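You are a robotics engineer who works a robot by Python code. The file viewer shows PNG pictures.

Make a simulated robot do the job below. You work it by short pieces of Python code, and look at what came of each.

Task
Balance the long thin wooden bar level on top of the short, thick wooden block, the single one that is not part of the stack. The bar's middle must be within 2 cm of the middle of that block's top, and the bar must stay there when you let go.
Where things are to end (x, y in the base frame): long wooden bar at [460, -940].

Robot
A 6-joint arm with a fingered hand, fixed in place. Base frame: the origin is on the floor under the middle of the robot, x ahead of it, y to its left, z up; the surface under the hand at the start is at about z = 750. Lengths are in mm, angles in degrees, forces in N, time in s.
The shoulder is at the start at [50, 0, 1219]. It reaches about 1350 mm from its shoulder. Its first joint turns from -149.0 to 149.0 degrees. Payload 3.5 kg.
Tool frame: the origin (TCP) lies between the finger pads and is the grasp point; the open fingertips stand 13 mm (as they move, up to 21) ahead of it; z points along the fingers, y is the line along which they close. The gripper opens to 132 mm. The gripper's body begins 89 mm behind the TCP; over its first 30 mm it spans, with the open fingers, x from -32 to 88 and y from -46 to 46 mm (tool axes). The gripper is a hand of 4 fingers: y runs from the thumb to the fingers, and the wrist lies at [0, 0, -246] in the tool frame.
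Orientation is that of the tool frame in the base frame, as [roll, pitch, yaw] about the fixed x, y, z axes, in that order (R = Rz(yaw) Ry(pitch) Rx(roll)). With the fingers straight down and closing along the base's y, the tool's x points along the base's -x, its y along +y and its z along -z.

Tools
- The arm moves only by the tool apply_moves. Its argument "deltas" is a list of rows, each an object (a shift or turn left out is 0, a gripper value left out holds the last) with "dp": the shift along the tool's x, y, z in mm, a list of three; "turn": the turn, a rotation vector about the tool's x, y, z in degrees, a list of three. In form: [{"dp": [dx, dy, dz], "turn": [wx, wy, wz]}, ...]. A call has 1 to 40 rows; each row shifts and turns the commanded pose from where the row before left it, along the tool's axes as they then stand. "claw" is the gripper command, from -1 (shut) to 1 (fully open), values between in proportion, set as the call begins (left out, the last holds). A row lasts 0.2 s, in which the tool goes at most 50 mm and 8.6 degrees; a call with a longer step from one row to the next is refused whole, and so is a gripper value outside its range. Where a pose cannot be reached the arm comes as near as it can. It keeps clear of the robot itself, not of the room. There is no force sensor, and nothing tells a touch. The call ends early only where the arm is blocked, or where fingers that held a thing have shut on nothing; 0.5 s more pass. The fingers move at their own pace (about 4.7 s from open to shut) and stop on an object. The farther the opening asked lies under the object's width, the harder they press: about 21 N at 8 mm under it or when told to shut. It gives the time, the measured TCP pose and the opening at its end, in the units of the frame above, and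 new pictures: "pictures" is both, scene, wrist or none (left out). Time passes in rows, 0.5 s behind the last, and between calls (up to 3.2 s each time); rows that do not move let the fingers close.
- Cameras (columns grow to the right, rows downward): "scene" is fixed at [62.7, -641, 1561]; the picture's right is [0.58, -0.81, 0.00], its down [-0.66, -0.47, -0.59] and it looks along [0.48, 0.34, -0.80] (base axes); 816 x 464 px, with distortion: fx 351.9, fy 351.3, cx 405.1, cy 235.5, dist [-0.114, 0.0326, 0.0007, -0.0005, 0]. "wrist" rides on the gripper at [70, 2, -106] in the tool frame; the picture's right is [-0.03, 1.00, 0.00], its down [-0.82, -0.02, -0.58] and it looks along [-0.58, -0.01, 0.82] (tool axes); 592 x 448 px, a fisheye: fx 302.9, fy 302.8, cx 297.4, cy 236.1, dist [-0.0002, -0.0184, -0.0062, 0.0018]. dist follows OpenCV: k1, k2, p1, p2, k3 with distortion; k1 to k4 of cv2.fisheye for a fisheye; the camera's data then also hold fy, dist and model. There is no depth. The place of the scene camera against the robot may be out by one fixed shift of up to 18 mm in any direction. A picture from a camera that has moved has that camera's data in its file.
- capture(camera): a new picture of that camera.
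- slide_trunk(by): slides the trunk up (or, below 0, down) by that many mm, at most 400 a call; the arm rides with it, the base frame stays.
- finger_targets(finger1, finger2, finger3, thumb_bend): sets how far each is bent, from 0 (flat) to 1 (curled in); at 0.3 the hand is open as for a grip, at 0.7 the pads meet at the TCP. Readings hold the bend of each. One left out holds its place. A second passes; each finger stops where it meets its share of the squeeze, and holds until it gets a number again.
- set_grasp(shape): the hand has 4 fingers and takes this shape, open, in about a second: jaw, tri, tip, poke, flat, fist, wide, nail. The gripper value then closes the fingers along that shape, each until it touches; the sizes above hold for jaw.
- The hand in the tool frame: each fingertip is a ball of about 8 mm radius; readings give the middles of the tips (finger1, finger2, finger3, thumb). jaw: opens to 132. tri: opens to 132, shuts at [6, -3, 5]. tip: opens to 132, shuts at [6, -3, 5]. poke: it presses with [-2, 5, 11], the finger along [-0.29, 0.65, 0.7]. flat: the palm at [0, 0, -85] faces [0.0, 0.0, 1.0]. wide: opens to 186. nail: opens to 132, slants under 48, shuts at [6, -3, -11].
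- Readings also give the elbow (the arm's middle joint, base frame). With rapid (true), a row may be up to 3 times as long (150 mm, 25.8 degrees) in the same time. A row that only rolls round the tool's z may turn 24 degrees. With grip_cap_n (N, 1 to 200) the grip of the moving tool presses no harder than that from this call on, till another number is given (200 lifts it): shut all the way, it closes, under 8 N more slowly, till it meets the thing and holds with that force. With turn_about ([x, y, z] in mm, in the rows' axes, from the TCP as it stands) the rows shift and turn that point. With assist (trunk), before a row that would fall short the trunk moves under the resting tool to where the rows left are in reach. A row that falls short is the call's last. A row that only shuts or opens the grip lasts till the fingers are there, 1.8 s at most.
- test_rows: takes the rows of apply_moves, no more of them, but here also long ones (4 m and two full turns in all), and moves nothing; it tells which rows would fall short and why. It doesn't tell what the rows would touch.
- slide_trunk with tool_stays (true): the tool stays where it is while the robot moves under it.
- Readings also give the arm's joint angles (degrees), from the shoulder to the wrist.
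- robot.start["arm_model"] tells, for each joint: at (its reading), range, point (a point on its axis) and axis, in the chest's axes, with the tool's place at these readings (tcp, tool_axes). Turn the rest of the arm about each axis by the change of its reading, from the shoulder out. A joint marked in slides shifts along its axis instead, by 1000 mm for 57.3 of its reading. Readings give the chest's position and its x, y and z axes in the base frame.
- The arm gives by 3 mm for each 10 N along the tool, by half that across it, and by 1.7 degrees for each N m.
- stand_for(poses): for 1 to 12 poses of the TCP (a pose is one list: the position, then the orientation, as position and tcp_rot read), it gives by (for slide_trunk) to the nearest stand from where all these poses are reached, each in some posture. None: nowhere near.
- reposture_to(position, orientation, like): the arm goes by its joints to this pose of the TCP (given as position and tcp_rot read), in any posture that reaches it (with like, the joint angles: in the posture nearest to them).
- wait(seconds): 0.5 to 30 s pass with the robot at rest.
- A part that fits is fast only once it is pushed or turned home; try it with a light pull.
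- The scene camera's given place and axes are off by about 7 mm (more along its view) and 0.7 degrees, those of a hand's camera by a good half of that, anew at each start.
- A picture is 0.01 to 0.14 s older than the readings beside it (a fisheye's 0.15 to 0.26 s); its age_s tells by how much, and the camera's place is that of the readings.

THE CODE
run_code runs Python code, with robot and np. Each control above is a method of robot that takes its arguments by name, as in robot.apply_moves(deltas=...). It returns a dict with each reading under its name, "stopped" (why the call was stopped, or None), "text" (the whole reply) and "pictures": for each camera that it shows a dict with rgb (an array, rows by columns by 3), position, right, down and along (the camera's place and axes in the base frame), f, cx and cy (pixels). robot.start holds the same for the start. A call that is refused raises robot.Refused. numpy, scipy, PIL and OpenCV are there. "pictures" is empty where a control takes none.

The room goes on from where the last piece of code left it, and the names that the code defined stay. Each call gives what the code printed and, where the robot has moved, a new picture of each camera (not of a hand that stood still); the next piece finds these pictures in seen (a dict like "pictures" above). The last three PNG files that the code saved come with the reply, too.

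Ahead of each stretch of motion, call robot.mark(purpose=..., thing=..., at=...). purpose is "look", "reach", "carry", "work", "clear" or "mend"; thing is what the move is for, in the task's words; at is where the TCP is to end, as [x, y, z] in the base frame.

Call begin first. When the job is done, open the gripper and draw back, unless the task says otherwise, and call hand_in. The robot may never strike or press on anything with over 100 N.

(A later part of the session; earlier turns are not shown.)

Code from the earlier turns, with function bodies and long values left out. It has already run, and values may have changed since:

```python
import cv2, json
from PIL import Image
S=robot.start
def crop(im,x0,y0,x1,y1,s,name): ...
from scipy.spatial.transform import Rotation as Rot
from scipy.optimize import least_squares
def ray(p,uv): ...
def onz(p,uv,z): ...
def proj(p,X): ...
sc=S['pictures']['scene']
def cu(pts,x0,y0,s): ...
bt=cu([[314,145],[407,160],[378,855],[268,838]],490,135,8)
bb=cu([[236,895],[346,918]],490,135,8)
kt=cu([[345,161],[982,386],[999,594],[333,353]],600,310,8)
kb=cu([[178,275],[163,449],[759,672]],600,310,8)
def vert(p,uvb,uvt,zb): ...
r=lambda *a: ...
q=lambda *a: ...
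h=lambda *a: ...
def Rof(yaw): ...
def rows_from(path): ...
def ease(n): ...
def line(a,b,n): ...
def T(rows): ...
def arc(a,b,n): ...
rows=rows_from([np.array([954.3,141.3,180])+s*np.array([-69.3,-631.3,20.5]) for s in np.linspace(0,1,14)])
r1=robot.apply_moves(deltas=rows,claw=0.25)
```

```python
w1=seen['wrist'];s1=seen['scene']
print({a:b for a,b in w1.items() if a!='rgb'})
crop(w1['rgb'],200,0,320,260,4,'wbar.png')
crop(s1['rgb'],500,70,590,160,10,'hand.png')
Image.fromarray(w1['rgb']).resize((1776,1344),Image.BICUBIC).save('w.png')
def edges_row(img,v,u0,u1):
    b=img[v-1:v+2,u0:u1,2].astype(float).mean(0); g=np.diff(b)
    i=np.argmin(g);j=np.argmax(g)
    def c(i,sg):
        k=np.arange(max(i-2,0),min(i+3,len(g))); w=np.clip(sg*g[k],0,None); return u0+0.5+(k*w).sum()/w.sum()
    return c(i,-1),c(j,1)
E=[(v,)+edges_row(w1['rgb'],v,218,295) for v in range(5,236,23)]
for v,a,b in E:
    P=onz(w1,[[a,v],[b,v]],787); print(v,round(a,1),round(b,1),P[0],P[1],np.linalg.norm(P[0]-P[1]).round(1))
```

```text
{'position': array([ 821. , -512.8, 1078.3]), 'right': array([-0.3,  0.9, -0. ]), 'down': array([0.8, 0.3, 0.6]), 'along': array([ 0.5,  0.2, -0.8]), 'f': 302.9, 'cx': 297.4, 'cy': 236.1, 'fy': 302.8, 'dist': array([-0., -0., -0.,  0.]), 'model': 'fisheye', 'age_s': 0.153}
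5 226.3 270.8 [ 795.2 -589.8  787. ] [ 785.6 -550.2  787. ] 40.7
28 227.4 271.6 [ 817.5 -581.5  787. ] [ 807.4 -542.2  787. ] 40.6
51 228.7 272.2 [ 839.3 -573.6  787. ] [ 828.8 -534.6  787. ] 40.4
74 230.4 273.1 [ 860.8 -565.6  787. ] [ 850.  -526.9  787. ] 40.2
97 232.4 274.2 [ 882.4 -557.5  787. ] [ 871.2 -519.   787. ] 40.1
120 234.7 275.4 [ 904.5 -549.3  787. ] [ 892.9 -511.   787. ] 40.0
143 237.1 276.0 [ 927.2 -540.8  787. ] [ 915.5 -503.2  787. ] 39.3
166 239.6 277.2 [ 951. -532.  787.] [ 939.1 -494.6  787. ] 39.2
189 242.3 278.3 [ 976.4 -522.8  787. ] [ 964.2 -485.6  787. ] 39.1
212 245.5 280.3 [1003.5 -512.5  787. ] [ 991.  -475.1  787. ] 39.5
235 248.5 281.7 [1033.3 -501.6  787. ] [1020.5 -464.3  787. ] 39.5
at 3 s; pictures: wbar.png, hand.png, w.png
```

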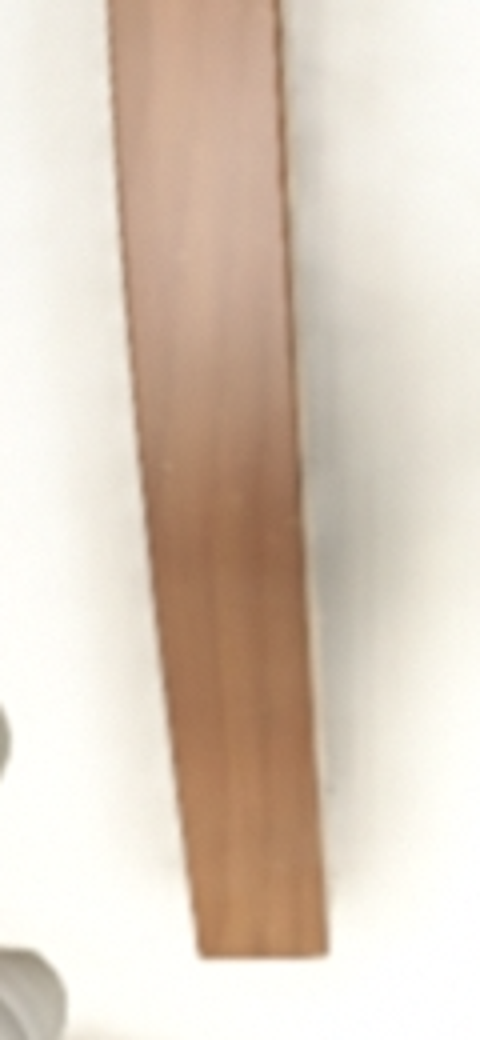

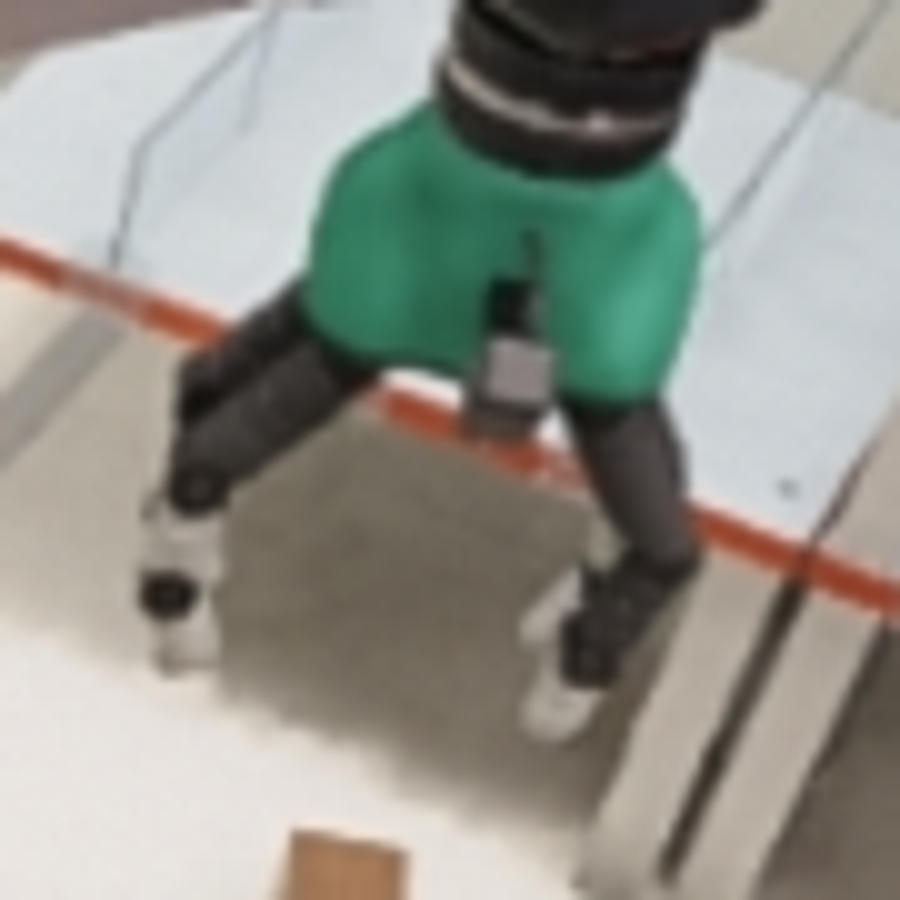

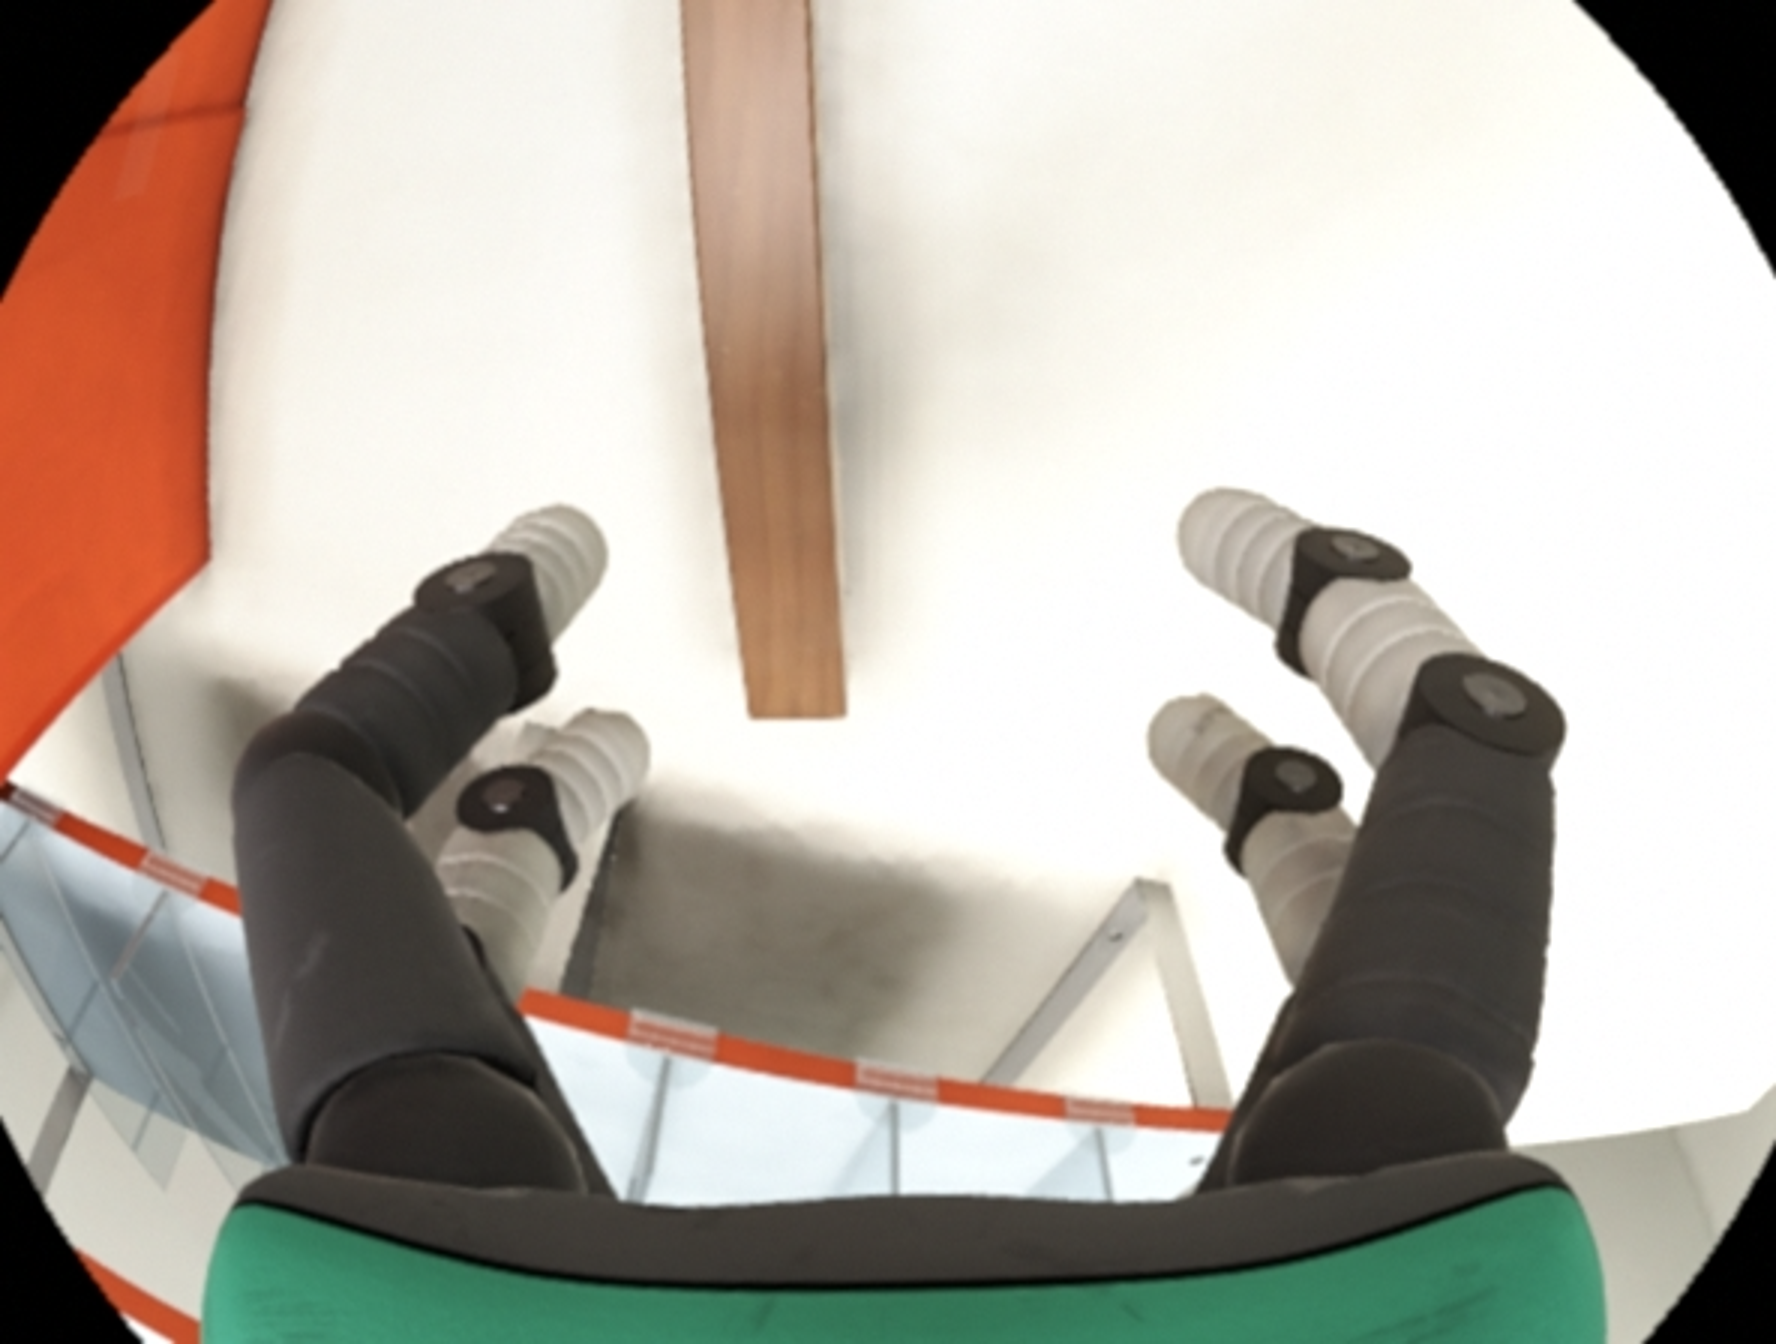

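```python
def tips(rd):
    R=Rot.from_euler('xyz',rd['tcp_rot'],degrees=True).as_matrix()
    return np.array(rd['fingertips'])@R.T+rd['position']
print((proj(w1,tips(r1))+.5)*3-.5)
print((proj(s1,tips(r1))-[500,70]+.5)*10-.5)
def avg(cam,n=6):
    ps=[robot.capture(camera=cam)['pictures'][cam] for _ in range(n)]
    p=dict(ps[-1]); p['rgb']=np.mean([x['rgb'].astype(float) for x in ps],0).round().astype(np.uint8); return p
s1=avg('scene'); w1=avg('wrist',3)
crop(s1['rgb'],475,80,595,180,10,'a.png')
crop(w1['rgb'],320,270,440,400,8,'b.png')
crop(S['pictures']['wrist']['rgb'],0,150,190,400,5,'c.png')
```

```text
[[1242.7  539.2]
 [1200.2  741.8]
 [ 593.   752.7]
 [ 543.   558.5]]
[[182.8 714. ]
 [190.  637.7]
 [546.7 704. ]
 [548.3 782.1]]
at 3 s; pictures: a.png, b.png, c.png
```

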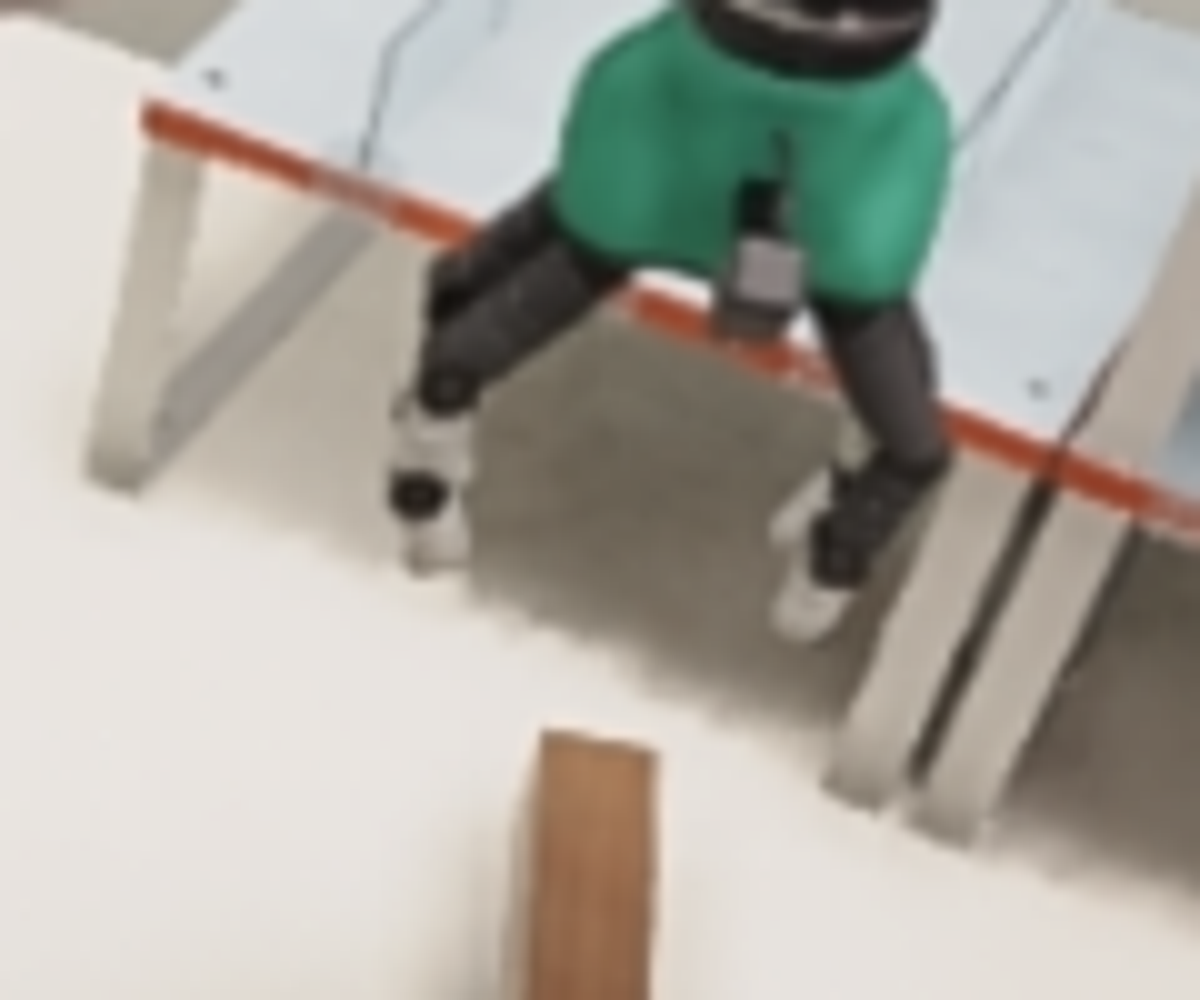

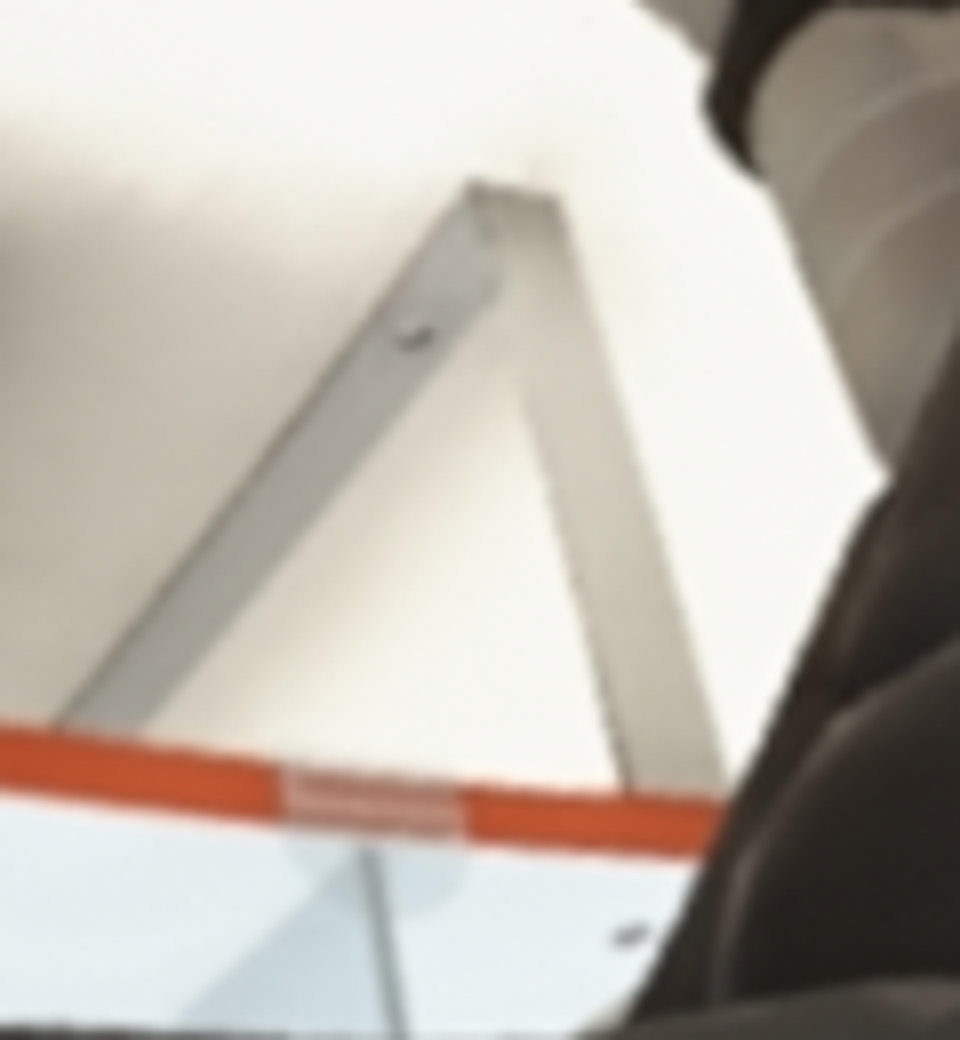

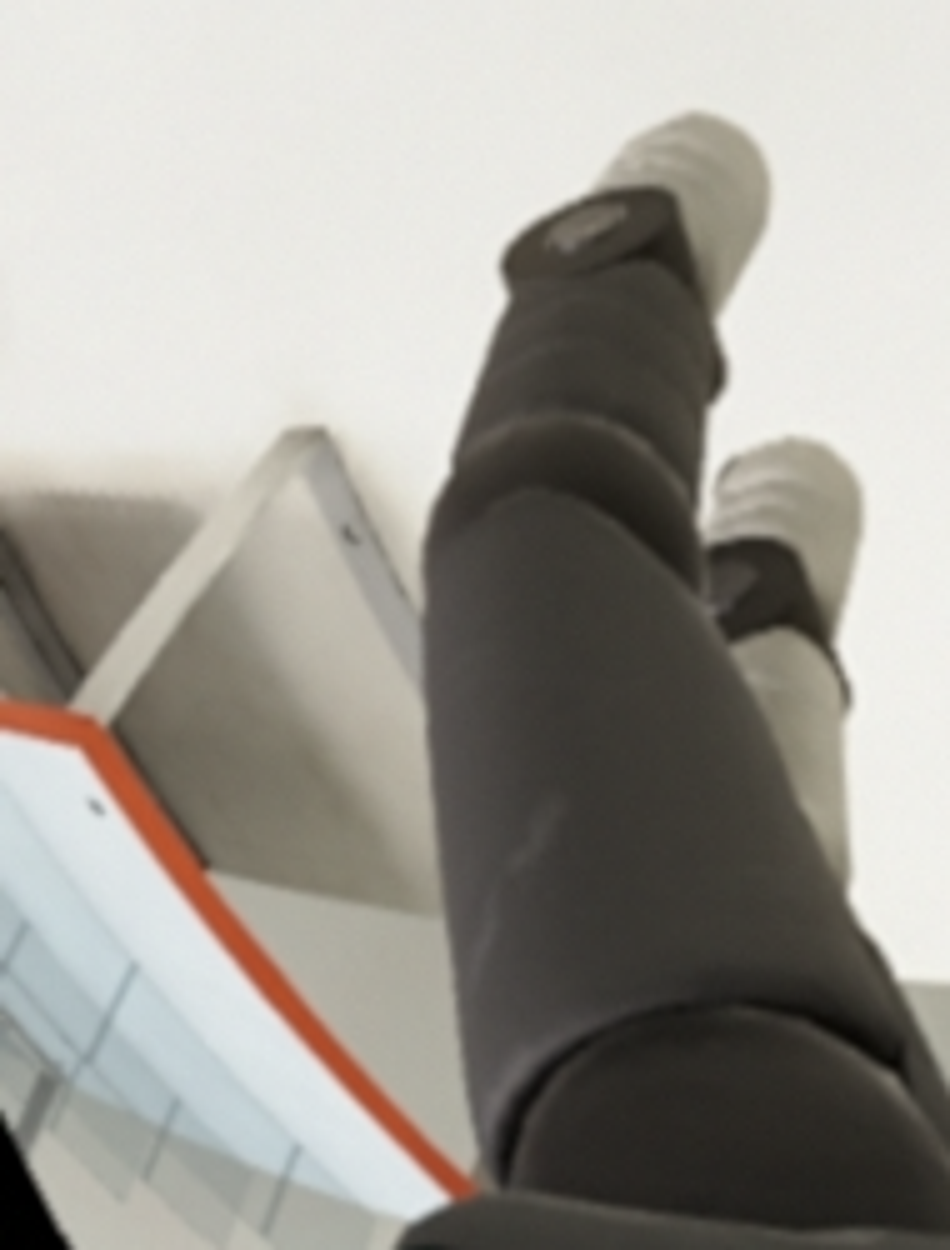

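```python
w0=S['pictures']['wrist']
def adj(p,e):
    A=np.stack([p['right'],p['down'],p['along']],1)
    A2=A@Rot.from_rotvec(np.radians(e[3:6])).as_matrix()
    o=dict(p);o['position']=p['position']+A@e[:3];o['right'],o['down'],o['along']=A2.T;return o
def box(cx,cy,yaw,L,W,z0,z1,sg):
    u=np.array([np.cos(np.radians(yaw)),np.sin(np.radians(yaw)),0]);v=np.array([-u[1],u[0],0])
    return np.array([np.array([cx,cy,z1 if c else z0])+a*L/2*u+b*W/2*v for a,b,c in sg])
A_=lambda *a: cu([a],475,80,10)[0]; B_=lambda *a: cu([a],320,270,8)[0]; C_=lambda *a: cu([a],0,150,5)[0]
feats=[dict(s=A_(214,77),w1=B_(630,935),w0=C_(96,806)),dict(s=A_(84,475),w1=B_(556,196),w0=C_(325,428)),dict(s=A_(135,494),w1=B_(474,180),w0=C_(287,430)),dict(w1=B_(412,332),w0=C_(350,533)),dict(s=A_(146,98),w0=C_(82,745))]
f0=[[1130,-270,900],[1110,-250,750],[1110,-275,750],[1150,-260,753],[1110,-250,900]]
def edge_res(cam,uv,P0,P1):
    n=np.cross(P0-cam['position'],P1-cam['position']);n/=np.linalg.norm(n)
    return ray(cam,uv)@n*cam['f']
def parts(x):
    es,ew=x[:6],x[6:12];zt=x[12];b=x[13:19];k=x[19:26];F=x[26:41].reshape(-1,3)
    cams=dict(s=adj(sc,es),w1=adj(w1,ew),w0=adj(w0,ew));o={}
    o['pri']=np.r_[es[:3]/10,es[3:]/0.6,ew[:3]/3,ew[3:]/0.35,(zt-750)/4]
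    o['f']=np.concatenate([(proj(cams[c],F[i])[0]-uv)/0.6 for i,f in enumerate(feats) for c,uv in f.items()])
    o['fz']=(F[1:3,2]-zt)/1
    o['t0']=(proj(cams['s'],tips(S))-cu([[163,540],[234,498],[566,612],[498,655]],335,0,10)).ravel()/0.8
    o['t1']=(proj(cams['s'],tips(r1)[[0,2,3]])-cu([[190,645],[548,620],[556,710]],500,70,10)).ravel()/0.8
    o['tw']=(proj(cams['w1'],tips(r1))-cu([[1226,537],[1187,738],[609,750],[558,553]],0,0,3)).ravel()/4
    bx=lambda sg: box(b[0],b[1],b[2],b[3],b[4],zt,zt+b[5],sg)
    o['bs']=(proj(cams['s'],bx([(1,1,1),(1,-1,1),(-1,-1,1),(-1,1,1),(-1,1,0),(-1,-1,0)]))-np.r_[bt,bb]).ravel()/0.5
    o['bw']=(proj(cams['w1'],bx([(1,1,1),(1,-1,1)]))-cu([[329,957],[198,958]],200,0,4)).ravel()/0.5
    Ea=np.array(E)
    o['be']=np.r_[edge_res(cams['w1'],Ea[:,[1,0]],*bx([(1,-1,1),(-1,-1,1)])),edge_res(cams['w1'],Ea[:,[2,0]],*bx([(1,1,1),(-1,1,1)]))]/1.0
    o['k']=(proj(cams['s'],box(*k,[(-1,1,1),(1,1,1),(1,-1,1),(-1,-1,1),(-1,1,0),(-1,-1,0),(1,-1,0)]))-np.r_[kt,kb]).ravel()/0.4
    o['kp']=(k[:2]-[460,-940])/6
    return o
x0=np.r_[np.zeros(12),750,860,-540,20.5,370,39,37,460,-940,-78,135,46,910,985,np.ravel(f0)]
sol=least_squares(lambda x:np.concatenate(list(parts(x).values())),x0,x_scale='jac',diff_step=None)
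x=sol.x;sd=np.sqrt(np.diag(np.linalg.inv(sol.jac.T@sol.jac)))
np.set_printoptions(precision=2,suppress=True)
for n,a,b in (('es',0,6),('ew',6,12),('zt',12,13),('bar',13,19),('blk',19,26),('F',26,41)): print(n,x[a:b],sd[a:b])
for k_,v in parts(x).items(): print(k_,v)
```

```text
es [-4.34 10.84 -5.41 -0.48 -0.03  0.35] [5.13 4.59 3.61 0.23 0.25 0.16]
ew [-0.68  0.38 -3.27 -0.08  0.36  0.26] [1.   1.11 1.75 0.25 0.19 0.07]
zt [750.29] [1.77]
bar [ 859.98 -543.13   20.2   368.27   39.86   36.75] [1.77 0.98 0.16 2.37 0.47 1.93]
blk [ 458.86 -941.57  -78.42  140.57   46.55  902.07  977.02] [5.06 4.04 0.28 2.14 0.88 8.57 7.67]
F [1124.76 -265.58  909.58 1103.95 -255.21  750.13 1103.87 -275.69  750.56
 1148.01 -266.47  752.19 1100.41 -251.1   907.44] [1.44 1.6  1.75 1.7  1.81 1.76 1.72 1.79 1.77 1.76 1.94 2.05 1.81 2.1
 2.  ]
pri [-0.43  1.08 -0.54 -0.79 -0.04  0.59 -0.23  0.13 -1.09 -0.23  1.03  0.74
  0.07]
f [ 0.29  0.07  0.11  0.07  0.08 -0.07  0.32  0.3   0.16  0.42 -0.07 -0.22
  0.01  0.34 -0.11  0.12  0.23 -0.18 -0.    0.    0.   -0.   -0.14  0.31
 -0.05  0.14]
fz [-0.16  0.27]
t0 [ 0.11 -0.21 -0.43  0.23 -0.73 -0.4   0.05 -0.05]
t1 [-0.13 -0.28  0.37  1.42 -0.37 -0.2 ]
tw [ 0.52  0.1   0.41 -0.15 -0.95 -0.03 -0.74  0.54]
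bs [ 0.   -0.82  0.51 -0.11  0.44  0.87 -1.18 -0.98 -0.08 -0.08  0.66  0.13]
bw [ 0.04 -0.59 -0.14  0.35]
be [-0.31 -0.25 -0.37 -0.32 -0.21 -0.11  0.01 -0.02 -0.07  0.11  0.05  0.52
  0.58  0.31  0.21  0.24  0.3  -0.24 -0.34 -0.52  0.09  0.01]
k [-0.31 -0.05 -0.41  0.39  0.35  0.03  0.32 -0.38  0.21 -0.37 -0.16  0.6
 -0.04 -0.26]
kp [-0.19 -0.26]
at 3 s; pictures: none, as the robot has not moved
```

```python
xs=x.copy()
cur=[885,-490,200.5]
tgt=[859.5,-542.8,200.25]
rows=rows_from(line(cur,tgt,3)); t_=T(rows); print(t_)
if t_.startswith('every'):
    robot.mark(purpose='reach',thing='long wooden bar',at=[860,-543,774])
    r2=robot.apply_moves(deltas=rows); print(r2['text'])
    if r2['stopped'] is None and np.hypot(r2['position'][0]-860,r2['position'][1]+543)<5:
        r2=robot.slide_trunk(by=-150); print(r2['text'])
```

```text
every row is in reach
t: 4.3
position: [858.6, -545.0, 972.2]
tcp_rot: [179.9, 0.2, -159.6]
grip_width: 80.7
shape: jaw
bend: [0.45, 0.45, 0.45, 0.46]
fingertips: [[18.3, 49.2, 4.4], [-17.9, 49.0, 5.6], [-17.4, -48.8, 5.5], [17.7, -48.8, 4.9]]
joint angles: [33.9, 0.0, 13.4, 14.9, 0.1, -90.0, -144.4]
elbow: [776.3, -487.3, 1221.6]
joints allow a turn about the tool's z of: [310.0, -20.0]
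trunk travel left (down, up): [-884.0, 86.0]
chest position: [0.5, 0.2, 1219.4]
chest axes: [[1.0, -0.0001, 0.0], [0.0001, 1.0, 0.0], [0.0, 0.0, 1.0]]
t: 6.4
position: [858.9, -543.1, 822.7]
tcp_rot: [-179.8, 0.1, -159.6]
grip_width: 80.7
shape: jaw
bend: [0.45, 0.45, 0.45, 0.46]
fingertips: [[18.3, 49.2, 4.4], [-17.9, 49.0, 5.6], [-17.4, -48.8, 5.5], [17.7, -48.8, 4.9]]
joint angles: [33.9, 0.0, 13.4, 14.9, 0.1, -90.0, -144.3]
elbow: [776.4, -487.0, 1067.0]
trunk travel left (down, up): [-734.0, 236.0]
chest position: [0.0, -0.0, 1069.6]
chest axes: [[1.0, 0.0, 0.0001], [0.0, 1.0, -0.0001], [-0.0001, 0.0001, 1.0]]
at 6 s; pictures: scene, wrist
```

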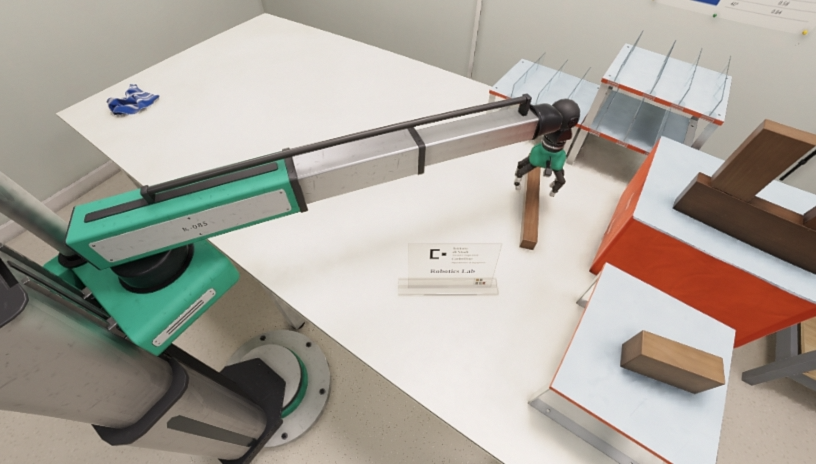

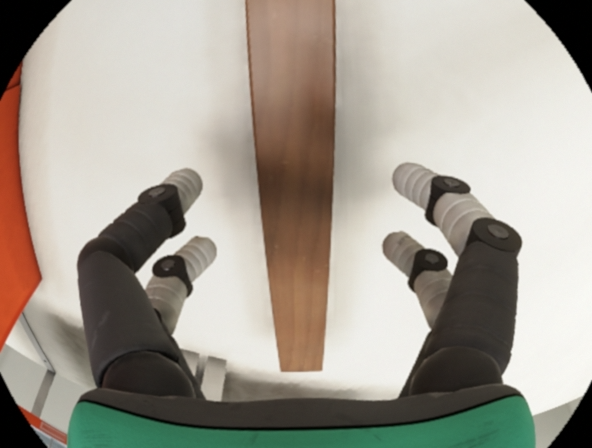

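```python
w2=seen['wrist'];s2=seen['scene']
EDG=[((a,b,c),(a2,b2,c2)) for a in(-1,1) for b in (-1,1) for c in (0,1) for a2,b2,c2 in ((1,b,c),(a,1,c),(a,b,1)) if (a,b,c)!=(a2,b2,c2)]
def draw(p,boxes,name,s=2,win=None,pts=None):
    H,W=p['rgb'].shape[:2]; x0,y0,x1,y1=win or (0,0,W,H)
    I=cv2.resize(p['rgb'][y0:y1,x0:x1],None,fx=s,fy=s,interpolation=cv2.INTER_CUBIC)
    for bx,col in zip(boxes,[(0,0,255),(0,200,0),(255,0,255)]):
        for e in EDG:
            P=box(*bx,e);Q=proj(p,P[0]+np.linspace(0,1,30)[:,None]*(P[1]-P[0]))
            cv2.polylines(I,[(((Q-[x0,y0]+.5)*s-.5)*16).astype(np.int32)],False,col,1,cv2.LINE_AA,4)
    if pts is not None:
        for Q in proj(p,pts): cv2.circle(I,tuple(int(v) for v in (Q-[x0,y0]+.5)*s),3,(255,0,0),-1)
    Image.fromarray(I).save(name)
b=xs[13:19];barbox=(b[0],b[1],b[2],b[3],b[4],xs[12],xs[12]+b[5])
c2=adj(w2,xs[6:12])
draw(c2,[barbox],'a.png')
draw(adj(s2,xs[:6]),[barbox],'b.png',8,(490,130,600,260),tips(r2))
E2=[(v,)+edges_row(w2['rgb'],v,235,350) for v in range(5,368,36)]
for v,a,b_ in E2:
    P=onz(c2,[[a,v],[b_,v]],787); print(v,(P-r2['position'])@Rof(200.4)[:,1],np.linalg.norm(P[0]-P[1]).round(1))
```

```text
5 [-22.53  17.4 ] 40.0
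41 [-22.51  17.4 ] 39.9
77 [-22.61  17.45] 40.1
113 [-22.59  17.35] 40.0
149 [-22.5   17.36] 39.9
185 [-22.38  17.21] 39.6
221 [-22.55  17.27] 39.8
257 [-22.52  17.19] 39.7
293 [-22.64  17.16] 39.8
329 [-22.64  17.23] 39.9
365 [-22.76  16.97] 39.8
at 6 s; pictures: a.png, b.png
```

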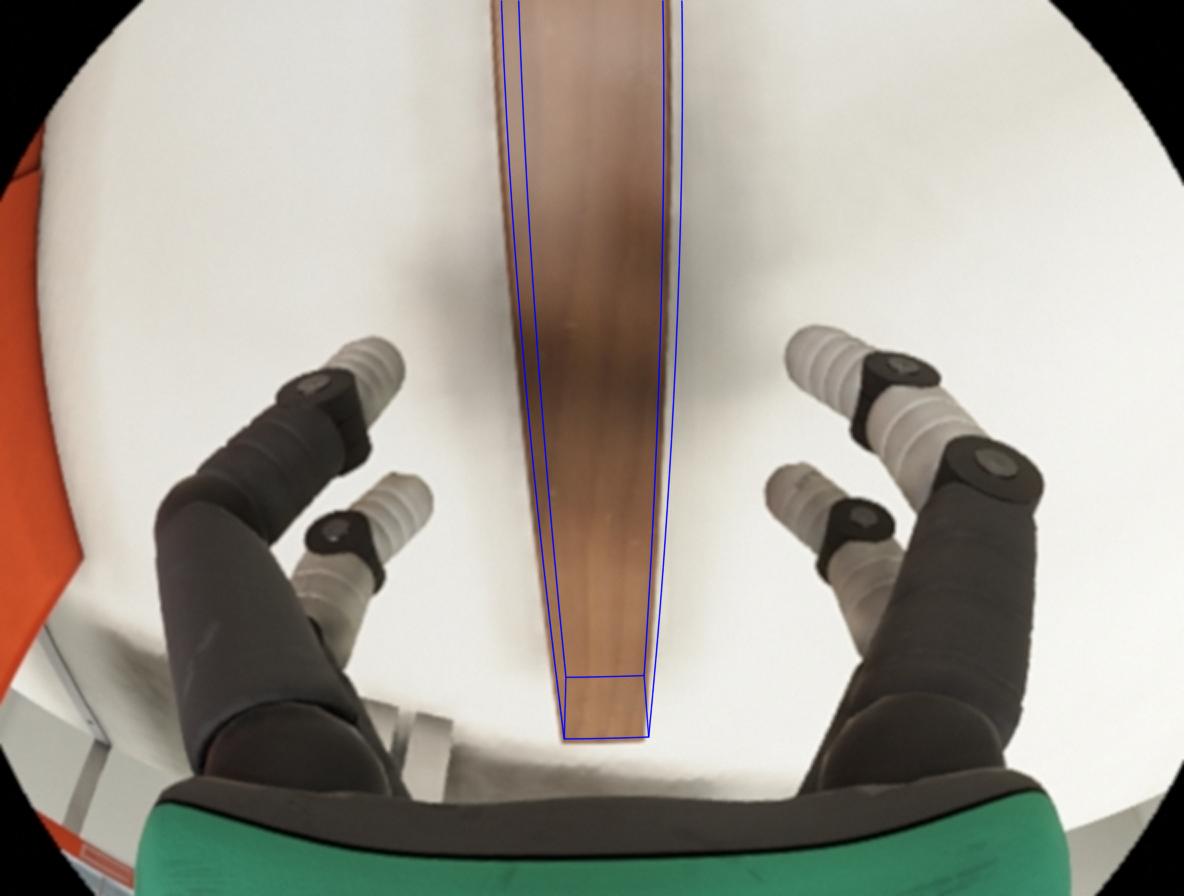

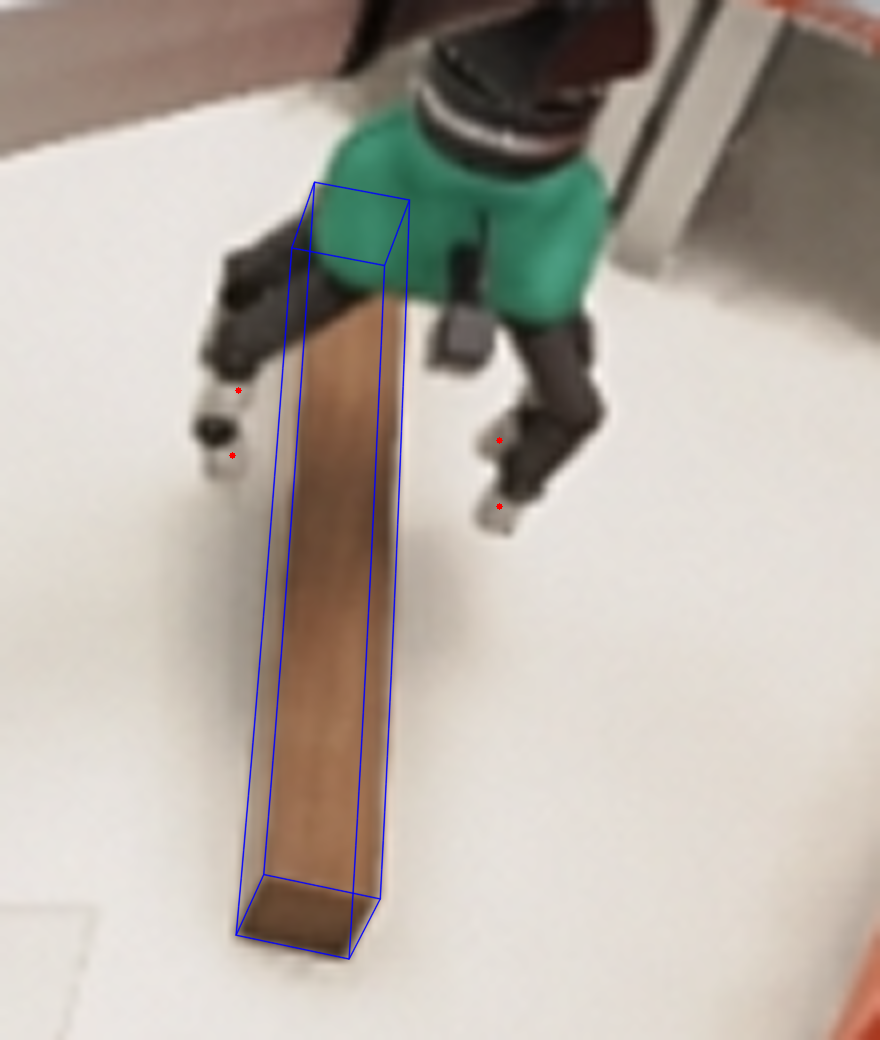

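```python
robot.mark(purpose='reach',thing='long wooden bar',at=[859,-543,774])
r3=robot.slide_trunk(by=-48); print(r3['text'])
if r3['stopped'] is None:
    r3=robot.apply_moves(deltas=[{'dp':[0,0,0]}],claw=-1); print(r3['text'])
```

```text
t: 7.4
position: [859.1, -542.1, 772.5]
tcp_rot: [-179.8, 0.1, -159.6]
grip_width: 80.7
shape: jaw
bend: [0.45, 0.45, 0.45, 0.46]
fingertips: [[18.3, 49.2, 4.4], [-17.9, 49.0, 5.6], [-17.4, -48.8, 5.5], [17.7, -48.8, 4.9]]
joint angles: [33.9, 0.0, 13.4, 14.9, 0.1, -90.0, -144.3]
elbow: [777.0, -489.0, 1020.7]
trunk travel left (down, up): [-686.0, 284.0]
chest position: [0.4, -0.5, 1020.5]
chest axes: [[1.0, 0.0, -0.0001], [0.0, 1.0, 0.0], [0.0001, 0.0, 1.0]]
t: 9.9
position: [859.2, -543.3, 774.0]
tcp_rot: [-179.9, 0.0, -159.5]
grip_width: 35.5
shape: jaw
bend: [0.6, 0.6, 0.6, 0.59]
fingertips: [[18.3, 24.9, 4.5], [-18.2, 25.0, 5.3], [-18.3, -24.4, 5.0], [18.2, -24.5, 5.5]]
joint angles: [33.9, 0.0, 13.4, 14.9, 0.1, -90.0, -144.3]
elbow: [775.5, -489.3, 1020.1]
joints allow a turn about the tool's z of: [310.0, -20.0]
trunk travel left (down, up): [-686.0, 284.0]
chest position: [1.2, 0.0, 1022.4]
chest axes: [[1.0, 0.0, -0.0003], [0.0, 1.0, 0.0002], [0.0003, -0.0002, 1.0]]
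at 10 s; pictures: scene, wrist
```

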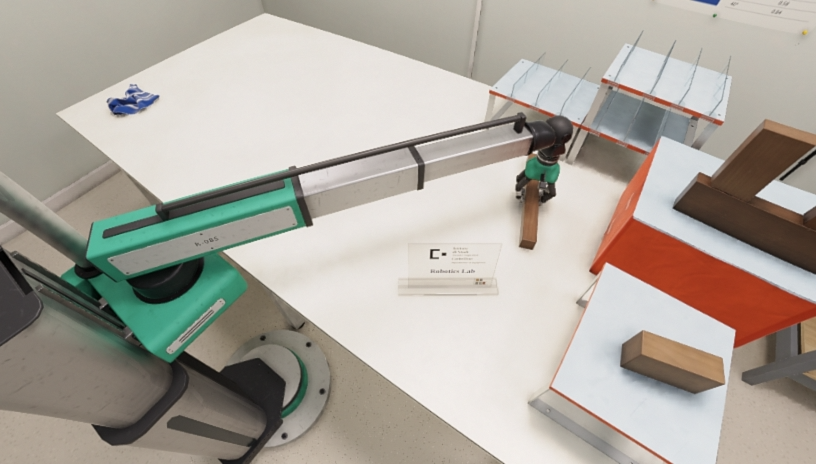

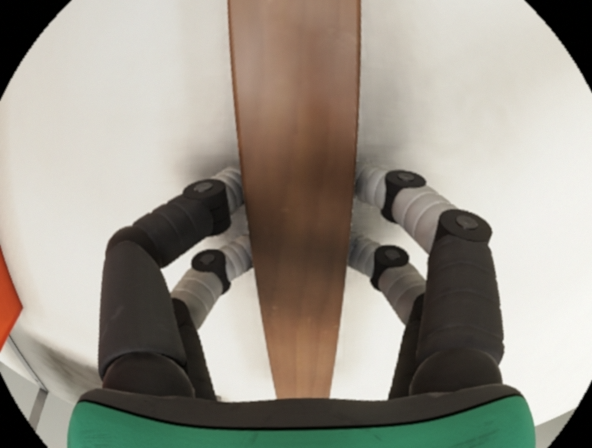

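```python
w3=seen['wrist'];s3=seen['scene']
robot.mark(purpose='carry',thing='long wooden bar',at=[859,-543,1044])
r4=robot.slide_trunk(by=270); print(r4['text'])
```

```text
t: 13.5
position: [859.0, -543.5, 1044.8]
tcp_rot: [180.0, 0.1, -159.6]
grip_width: 35.5
shape: jaw
bend: [0.6, 0.6, 0.6, 0.59]
fingertips: [[18.3, 24.9, 4.5], [-18.2, 25.0, 5.3], [-18.3, -24.4, 5.0], [18.2, -24.5, 5.5]]
joint angles: [33.9, 0.0, 13.4, 14.9, 0.1, -90.0, -144.4]
elbow: [774.3, -484.2, 1294.7]
trunk travel left (down, up): [-956.0, 14.0]
chest position: [1.0, 0.5, 1291.9]
chest axes: [[1.0, 0.0, -0.0003], [0.0, 1.0, 0.0002], [0.0003, -0.0002, 1.0]]
at 13 s; pictures: scene, wrist
```

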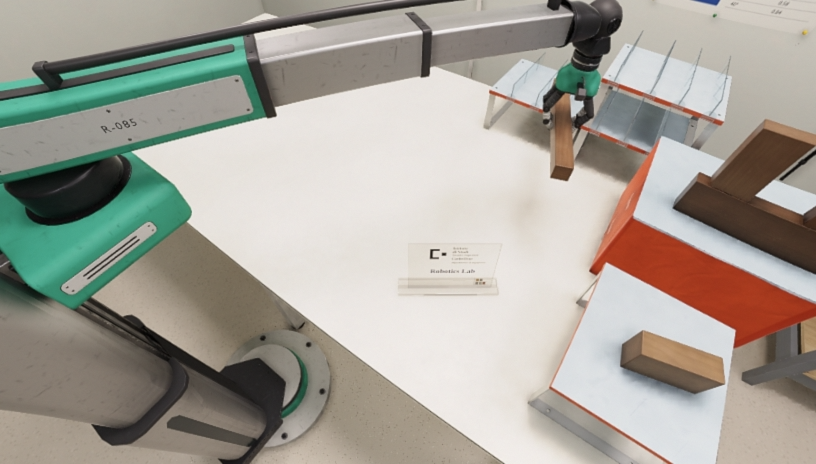

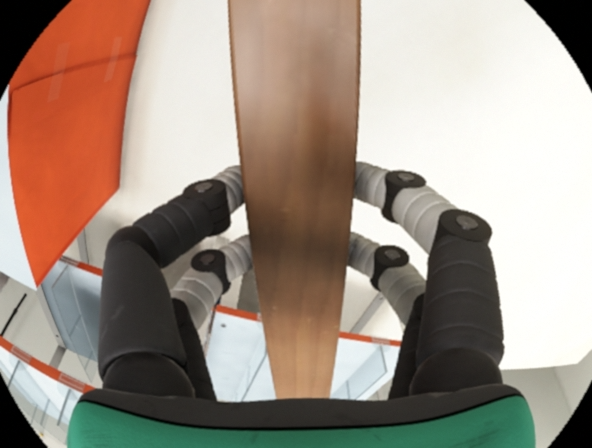

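```python
w4=seen['wrist'];s4=avg('scene',4)
cs=adj(s4,xs[:6])
Bq,Tq=vert(cs,q(38,722),q(214,508),750);zr=Tq[2];print('red',Bq,Tq)
st=vert(cs,q(373,470),q(466,364),zr);print('stack',st,onz(cs,[q(940,735)],zr))
print('sign',vert(cs,h(816,575),h(816,487),755))
draw(cs,[(b[0],b[1],b[2],b[3],b[4],1020.5,1057.3)],'b.png',8,(510,60,620,200),tips(r4))
def carry(n,end,ctrl,p=1.3):
    v=np.minimum(np.minimum(np.arange(1,n+1),np.arange(n,0,-1)),2.2);s=np.r_[0,np.cumsum(v)]/v.sum()
    P0=np.array([859.3,-543.0]);tt=np.linspace(0,1,400)[:,None]
    C=(1-tt)**2*P0+2*tt*(1-tt)*np.array(ctrl)+tt**2*np.array(end[:2])
    L=np.r_[0,np.cumsum(np.linalg.norm(np.diff(C,axis=0),axis=1))];L/=L[-1]
    return [np.array([np.interp(u,L,C[:,0]),np.interp(u,L,C[:,1]),200.35+(end[2]-200.35)*u**p]) for u in s]
def clear(path):
    m=1e9
    for p in path:
        Q=box(p[0],p[1],p[2],370,40,0,0,[(a,b_,0) for a in np.linspace(-1,1,9) for b_ in(-1,1)])
        m=min(m,np.hypot(np.maximum(st[0][0]-15-Q[:,0],0),np.maximum(Q[:,1]-st[0][1],0)).min())
    return m
end=[520,-895,101.6]
for n in (13,14,15,16,18):
    path=carry(n,end,[620,-690],1.0);rows=rows_from(path)
    print(n,round(clear(path)),round(max(np.linalg.norm(r_['dp']) for r_ in rows)),round(max(abs(r_['turn'][2]) for r_ in rows),1),T(rows))
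```

```text
red [ 720.31 -782.2   750.  ] [ 719.93 -784.05  983.89]
stack (array([ 807.2 , -858.11,  983.89]), array([ 807.37, -857.52, 1069.41])) [[  794.72 -1147.25   983.89]]
sign (array([ 395.28, -406.  ,  755.  ]), array([ 395.03, -405.64,  952.91]))
13 21 42 8.4 every row is in reach
14 20 39 7.8 every row is in reach
15 23 36 7.2 every row is in reach
16 19 34 6.7 would fall short: row 16 (row 16: the arm can't take that pose from this posture; short by 8.0 mm and 2.0 degrees; another posture
18 21 30 5.9 would fall short: row 16 (row 16: the arm can't take that pose from this posture; short by 19.0 mm and 4.0 degrees; another postur
at 13 s; pictures: scene, wrist, b.png
```

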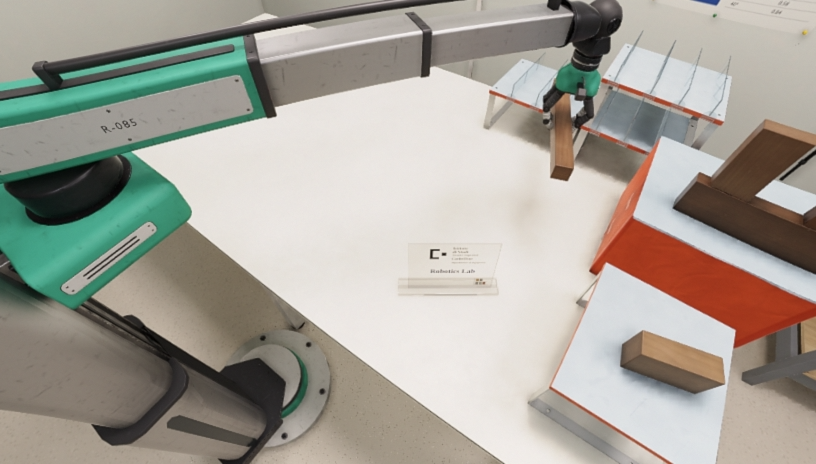

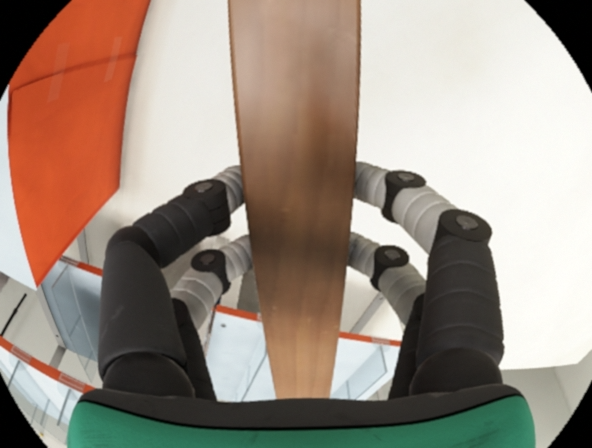

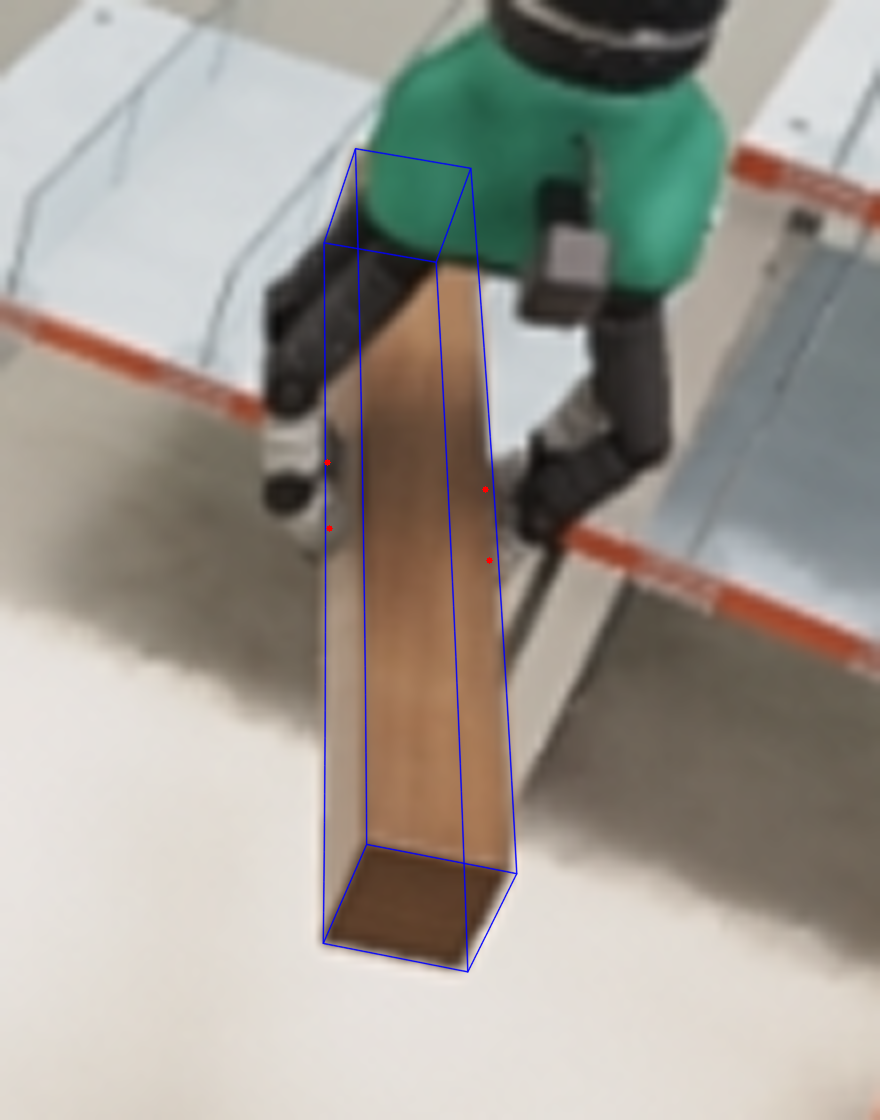

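```python
for end,ctrl in (([505,-880,101.6],[560,-590]),([505,-880,101.6],[590,-590]),([505,-880,101.6],[570,-620]),([500,-860,101.6],[580,-600])):
  for n in (13,15):
    path=carry(n,end,ctrl,1.0);rows=rows_from(path)
    print(end,ctrl,n,round(clear(carry(40,end,ctrl,1.0))),round(max(np.linalg.norm(r_['dp']) for r_ in rows)),round(max(abs(r_['turn'][2]) for r_ in rows),1),T(rows))
```

```text
[505, -880, 101.6] [560, -590] 13 80 45 8.4 every row is in reach
[505, -880, 101.6] [560, -590] 15 80 38 7.2 every row is in reach
[505, -880, 101.6] [590, -590] 13 69 44 8.4 every row is in reach
[505, -880, 101.6] [590, -590] 15 69 38 7.2 every row is in reach
[505, -880, 101.6] [570, -620] 13 67 44 8.4 every row is in reach
[505, -880, 101.6] [570, -620] 15 67 38 7.2 every row is in reach
[500, -860, 101.6] [580, -600] 13 76 43 8.4 every row is in reach
[500, -860, 101.6] [580, -600] 15 76 37 7.2 every row is in reach
at 13 s; pictures: scene, wrist
```

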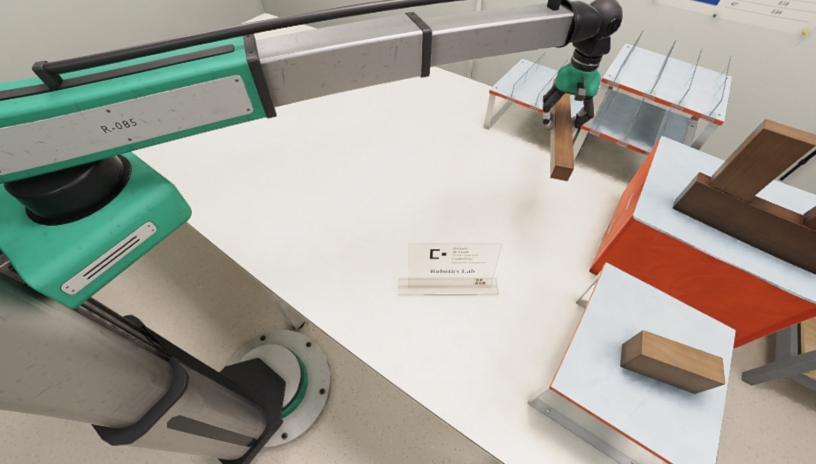

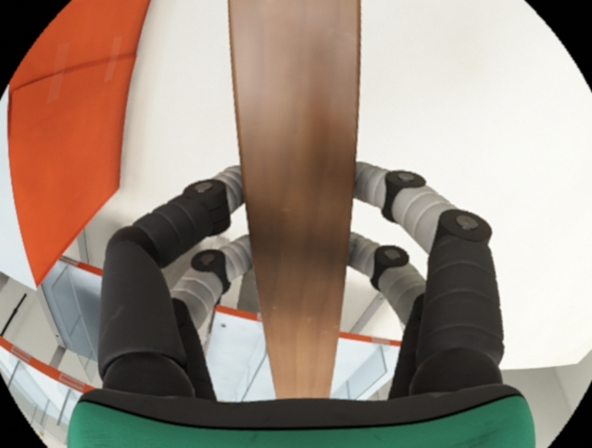

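```python
end=[505,-882,101.6]
rows=rows_from(carry(15,end,[560,-590],1.0));t_=T(rows);print(t_)
if t_.startswith('every'):
    robot.mark(purpose='carry',thing='long wooden bar',at=[459,-941,1002])
    r5=robot.apply_moves(deltas=rows);print(r5['text'])
```

```text
every row is in reach
t: 16.7
position: [557.8, -734.3, 1046.2]
tcp_rot: [-180.0, 0.1, 131.4]
grip_width: 35.5
shape: jaw
bend: [0.6, 0.6, 0.6, 0.59]
fingertips: [[18.3, 24.9, 4.5], [-18.2, 25.0, 5.3], [-18.3, -24.4, 5.0], [18.2, -24.5, 5.5]]
joint angles: [55.4, 0.0, 11.1, 12.5, 0.0, -89.8, -96.8]
elbow: [500.9, -648.1, 1294.1]
out of reach, approached as far as the arm can: row 11 (row 11: the arm can't take that pose from this posture; short by 28.0 mm and 5.0 degrees)
joints allow a turn about the tool's z of: [260.0, -70.0]
trunk travel left (down, up): [-956.0, 14.0]
chest position: [0.9, 0.5, 1292.3]
chest axes: [[1.0, 0.0, -0.0002], [0.0, 1.0, 0.0002], [0.0002, -0.0002, 1.0]]
at 17 s; pictures: scene, wrist
```

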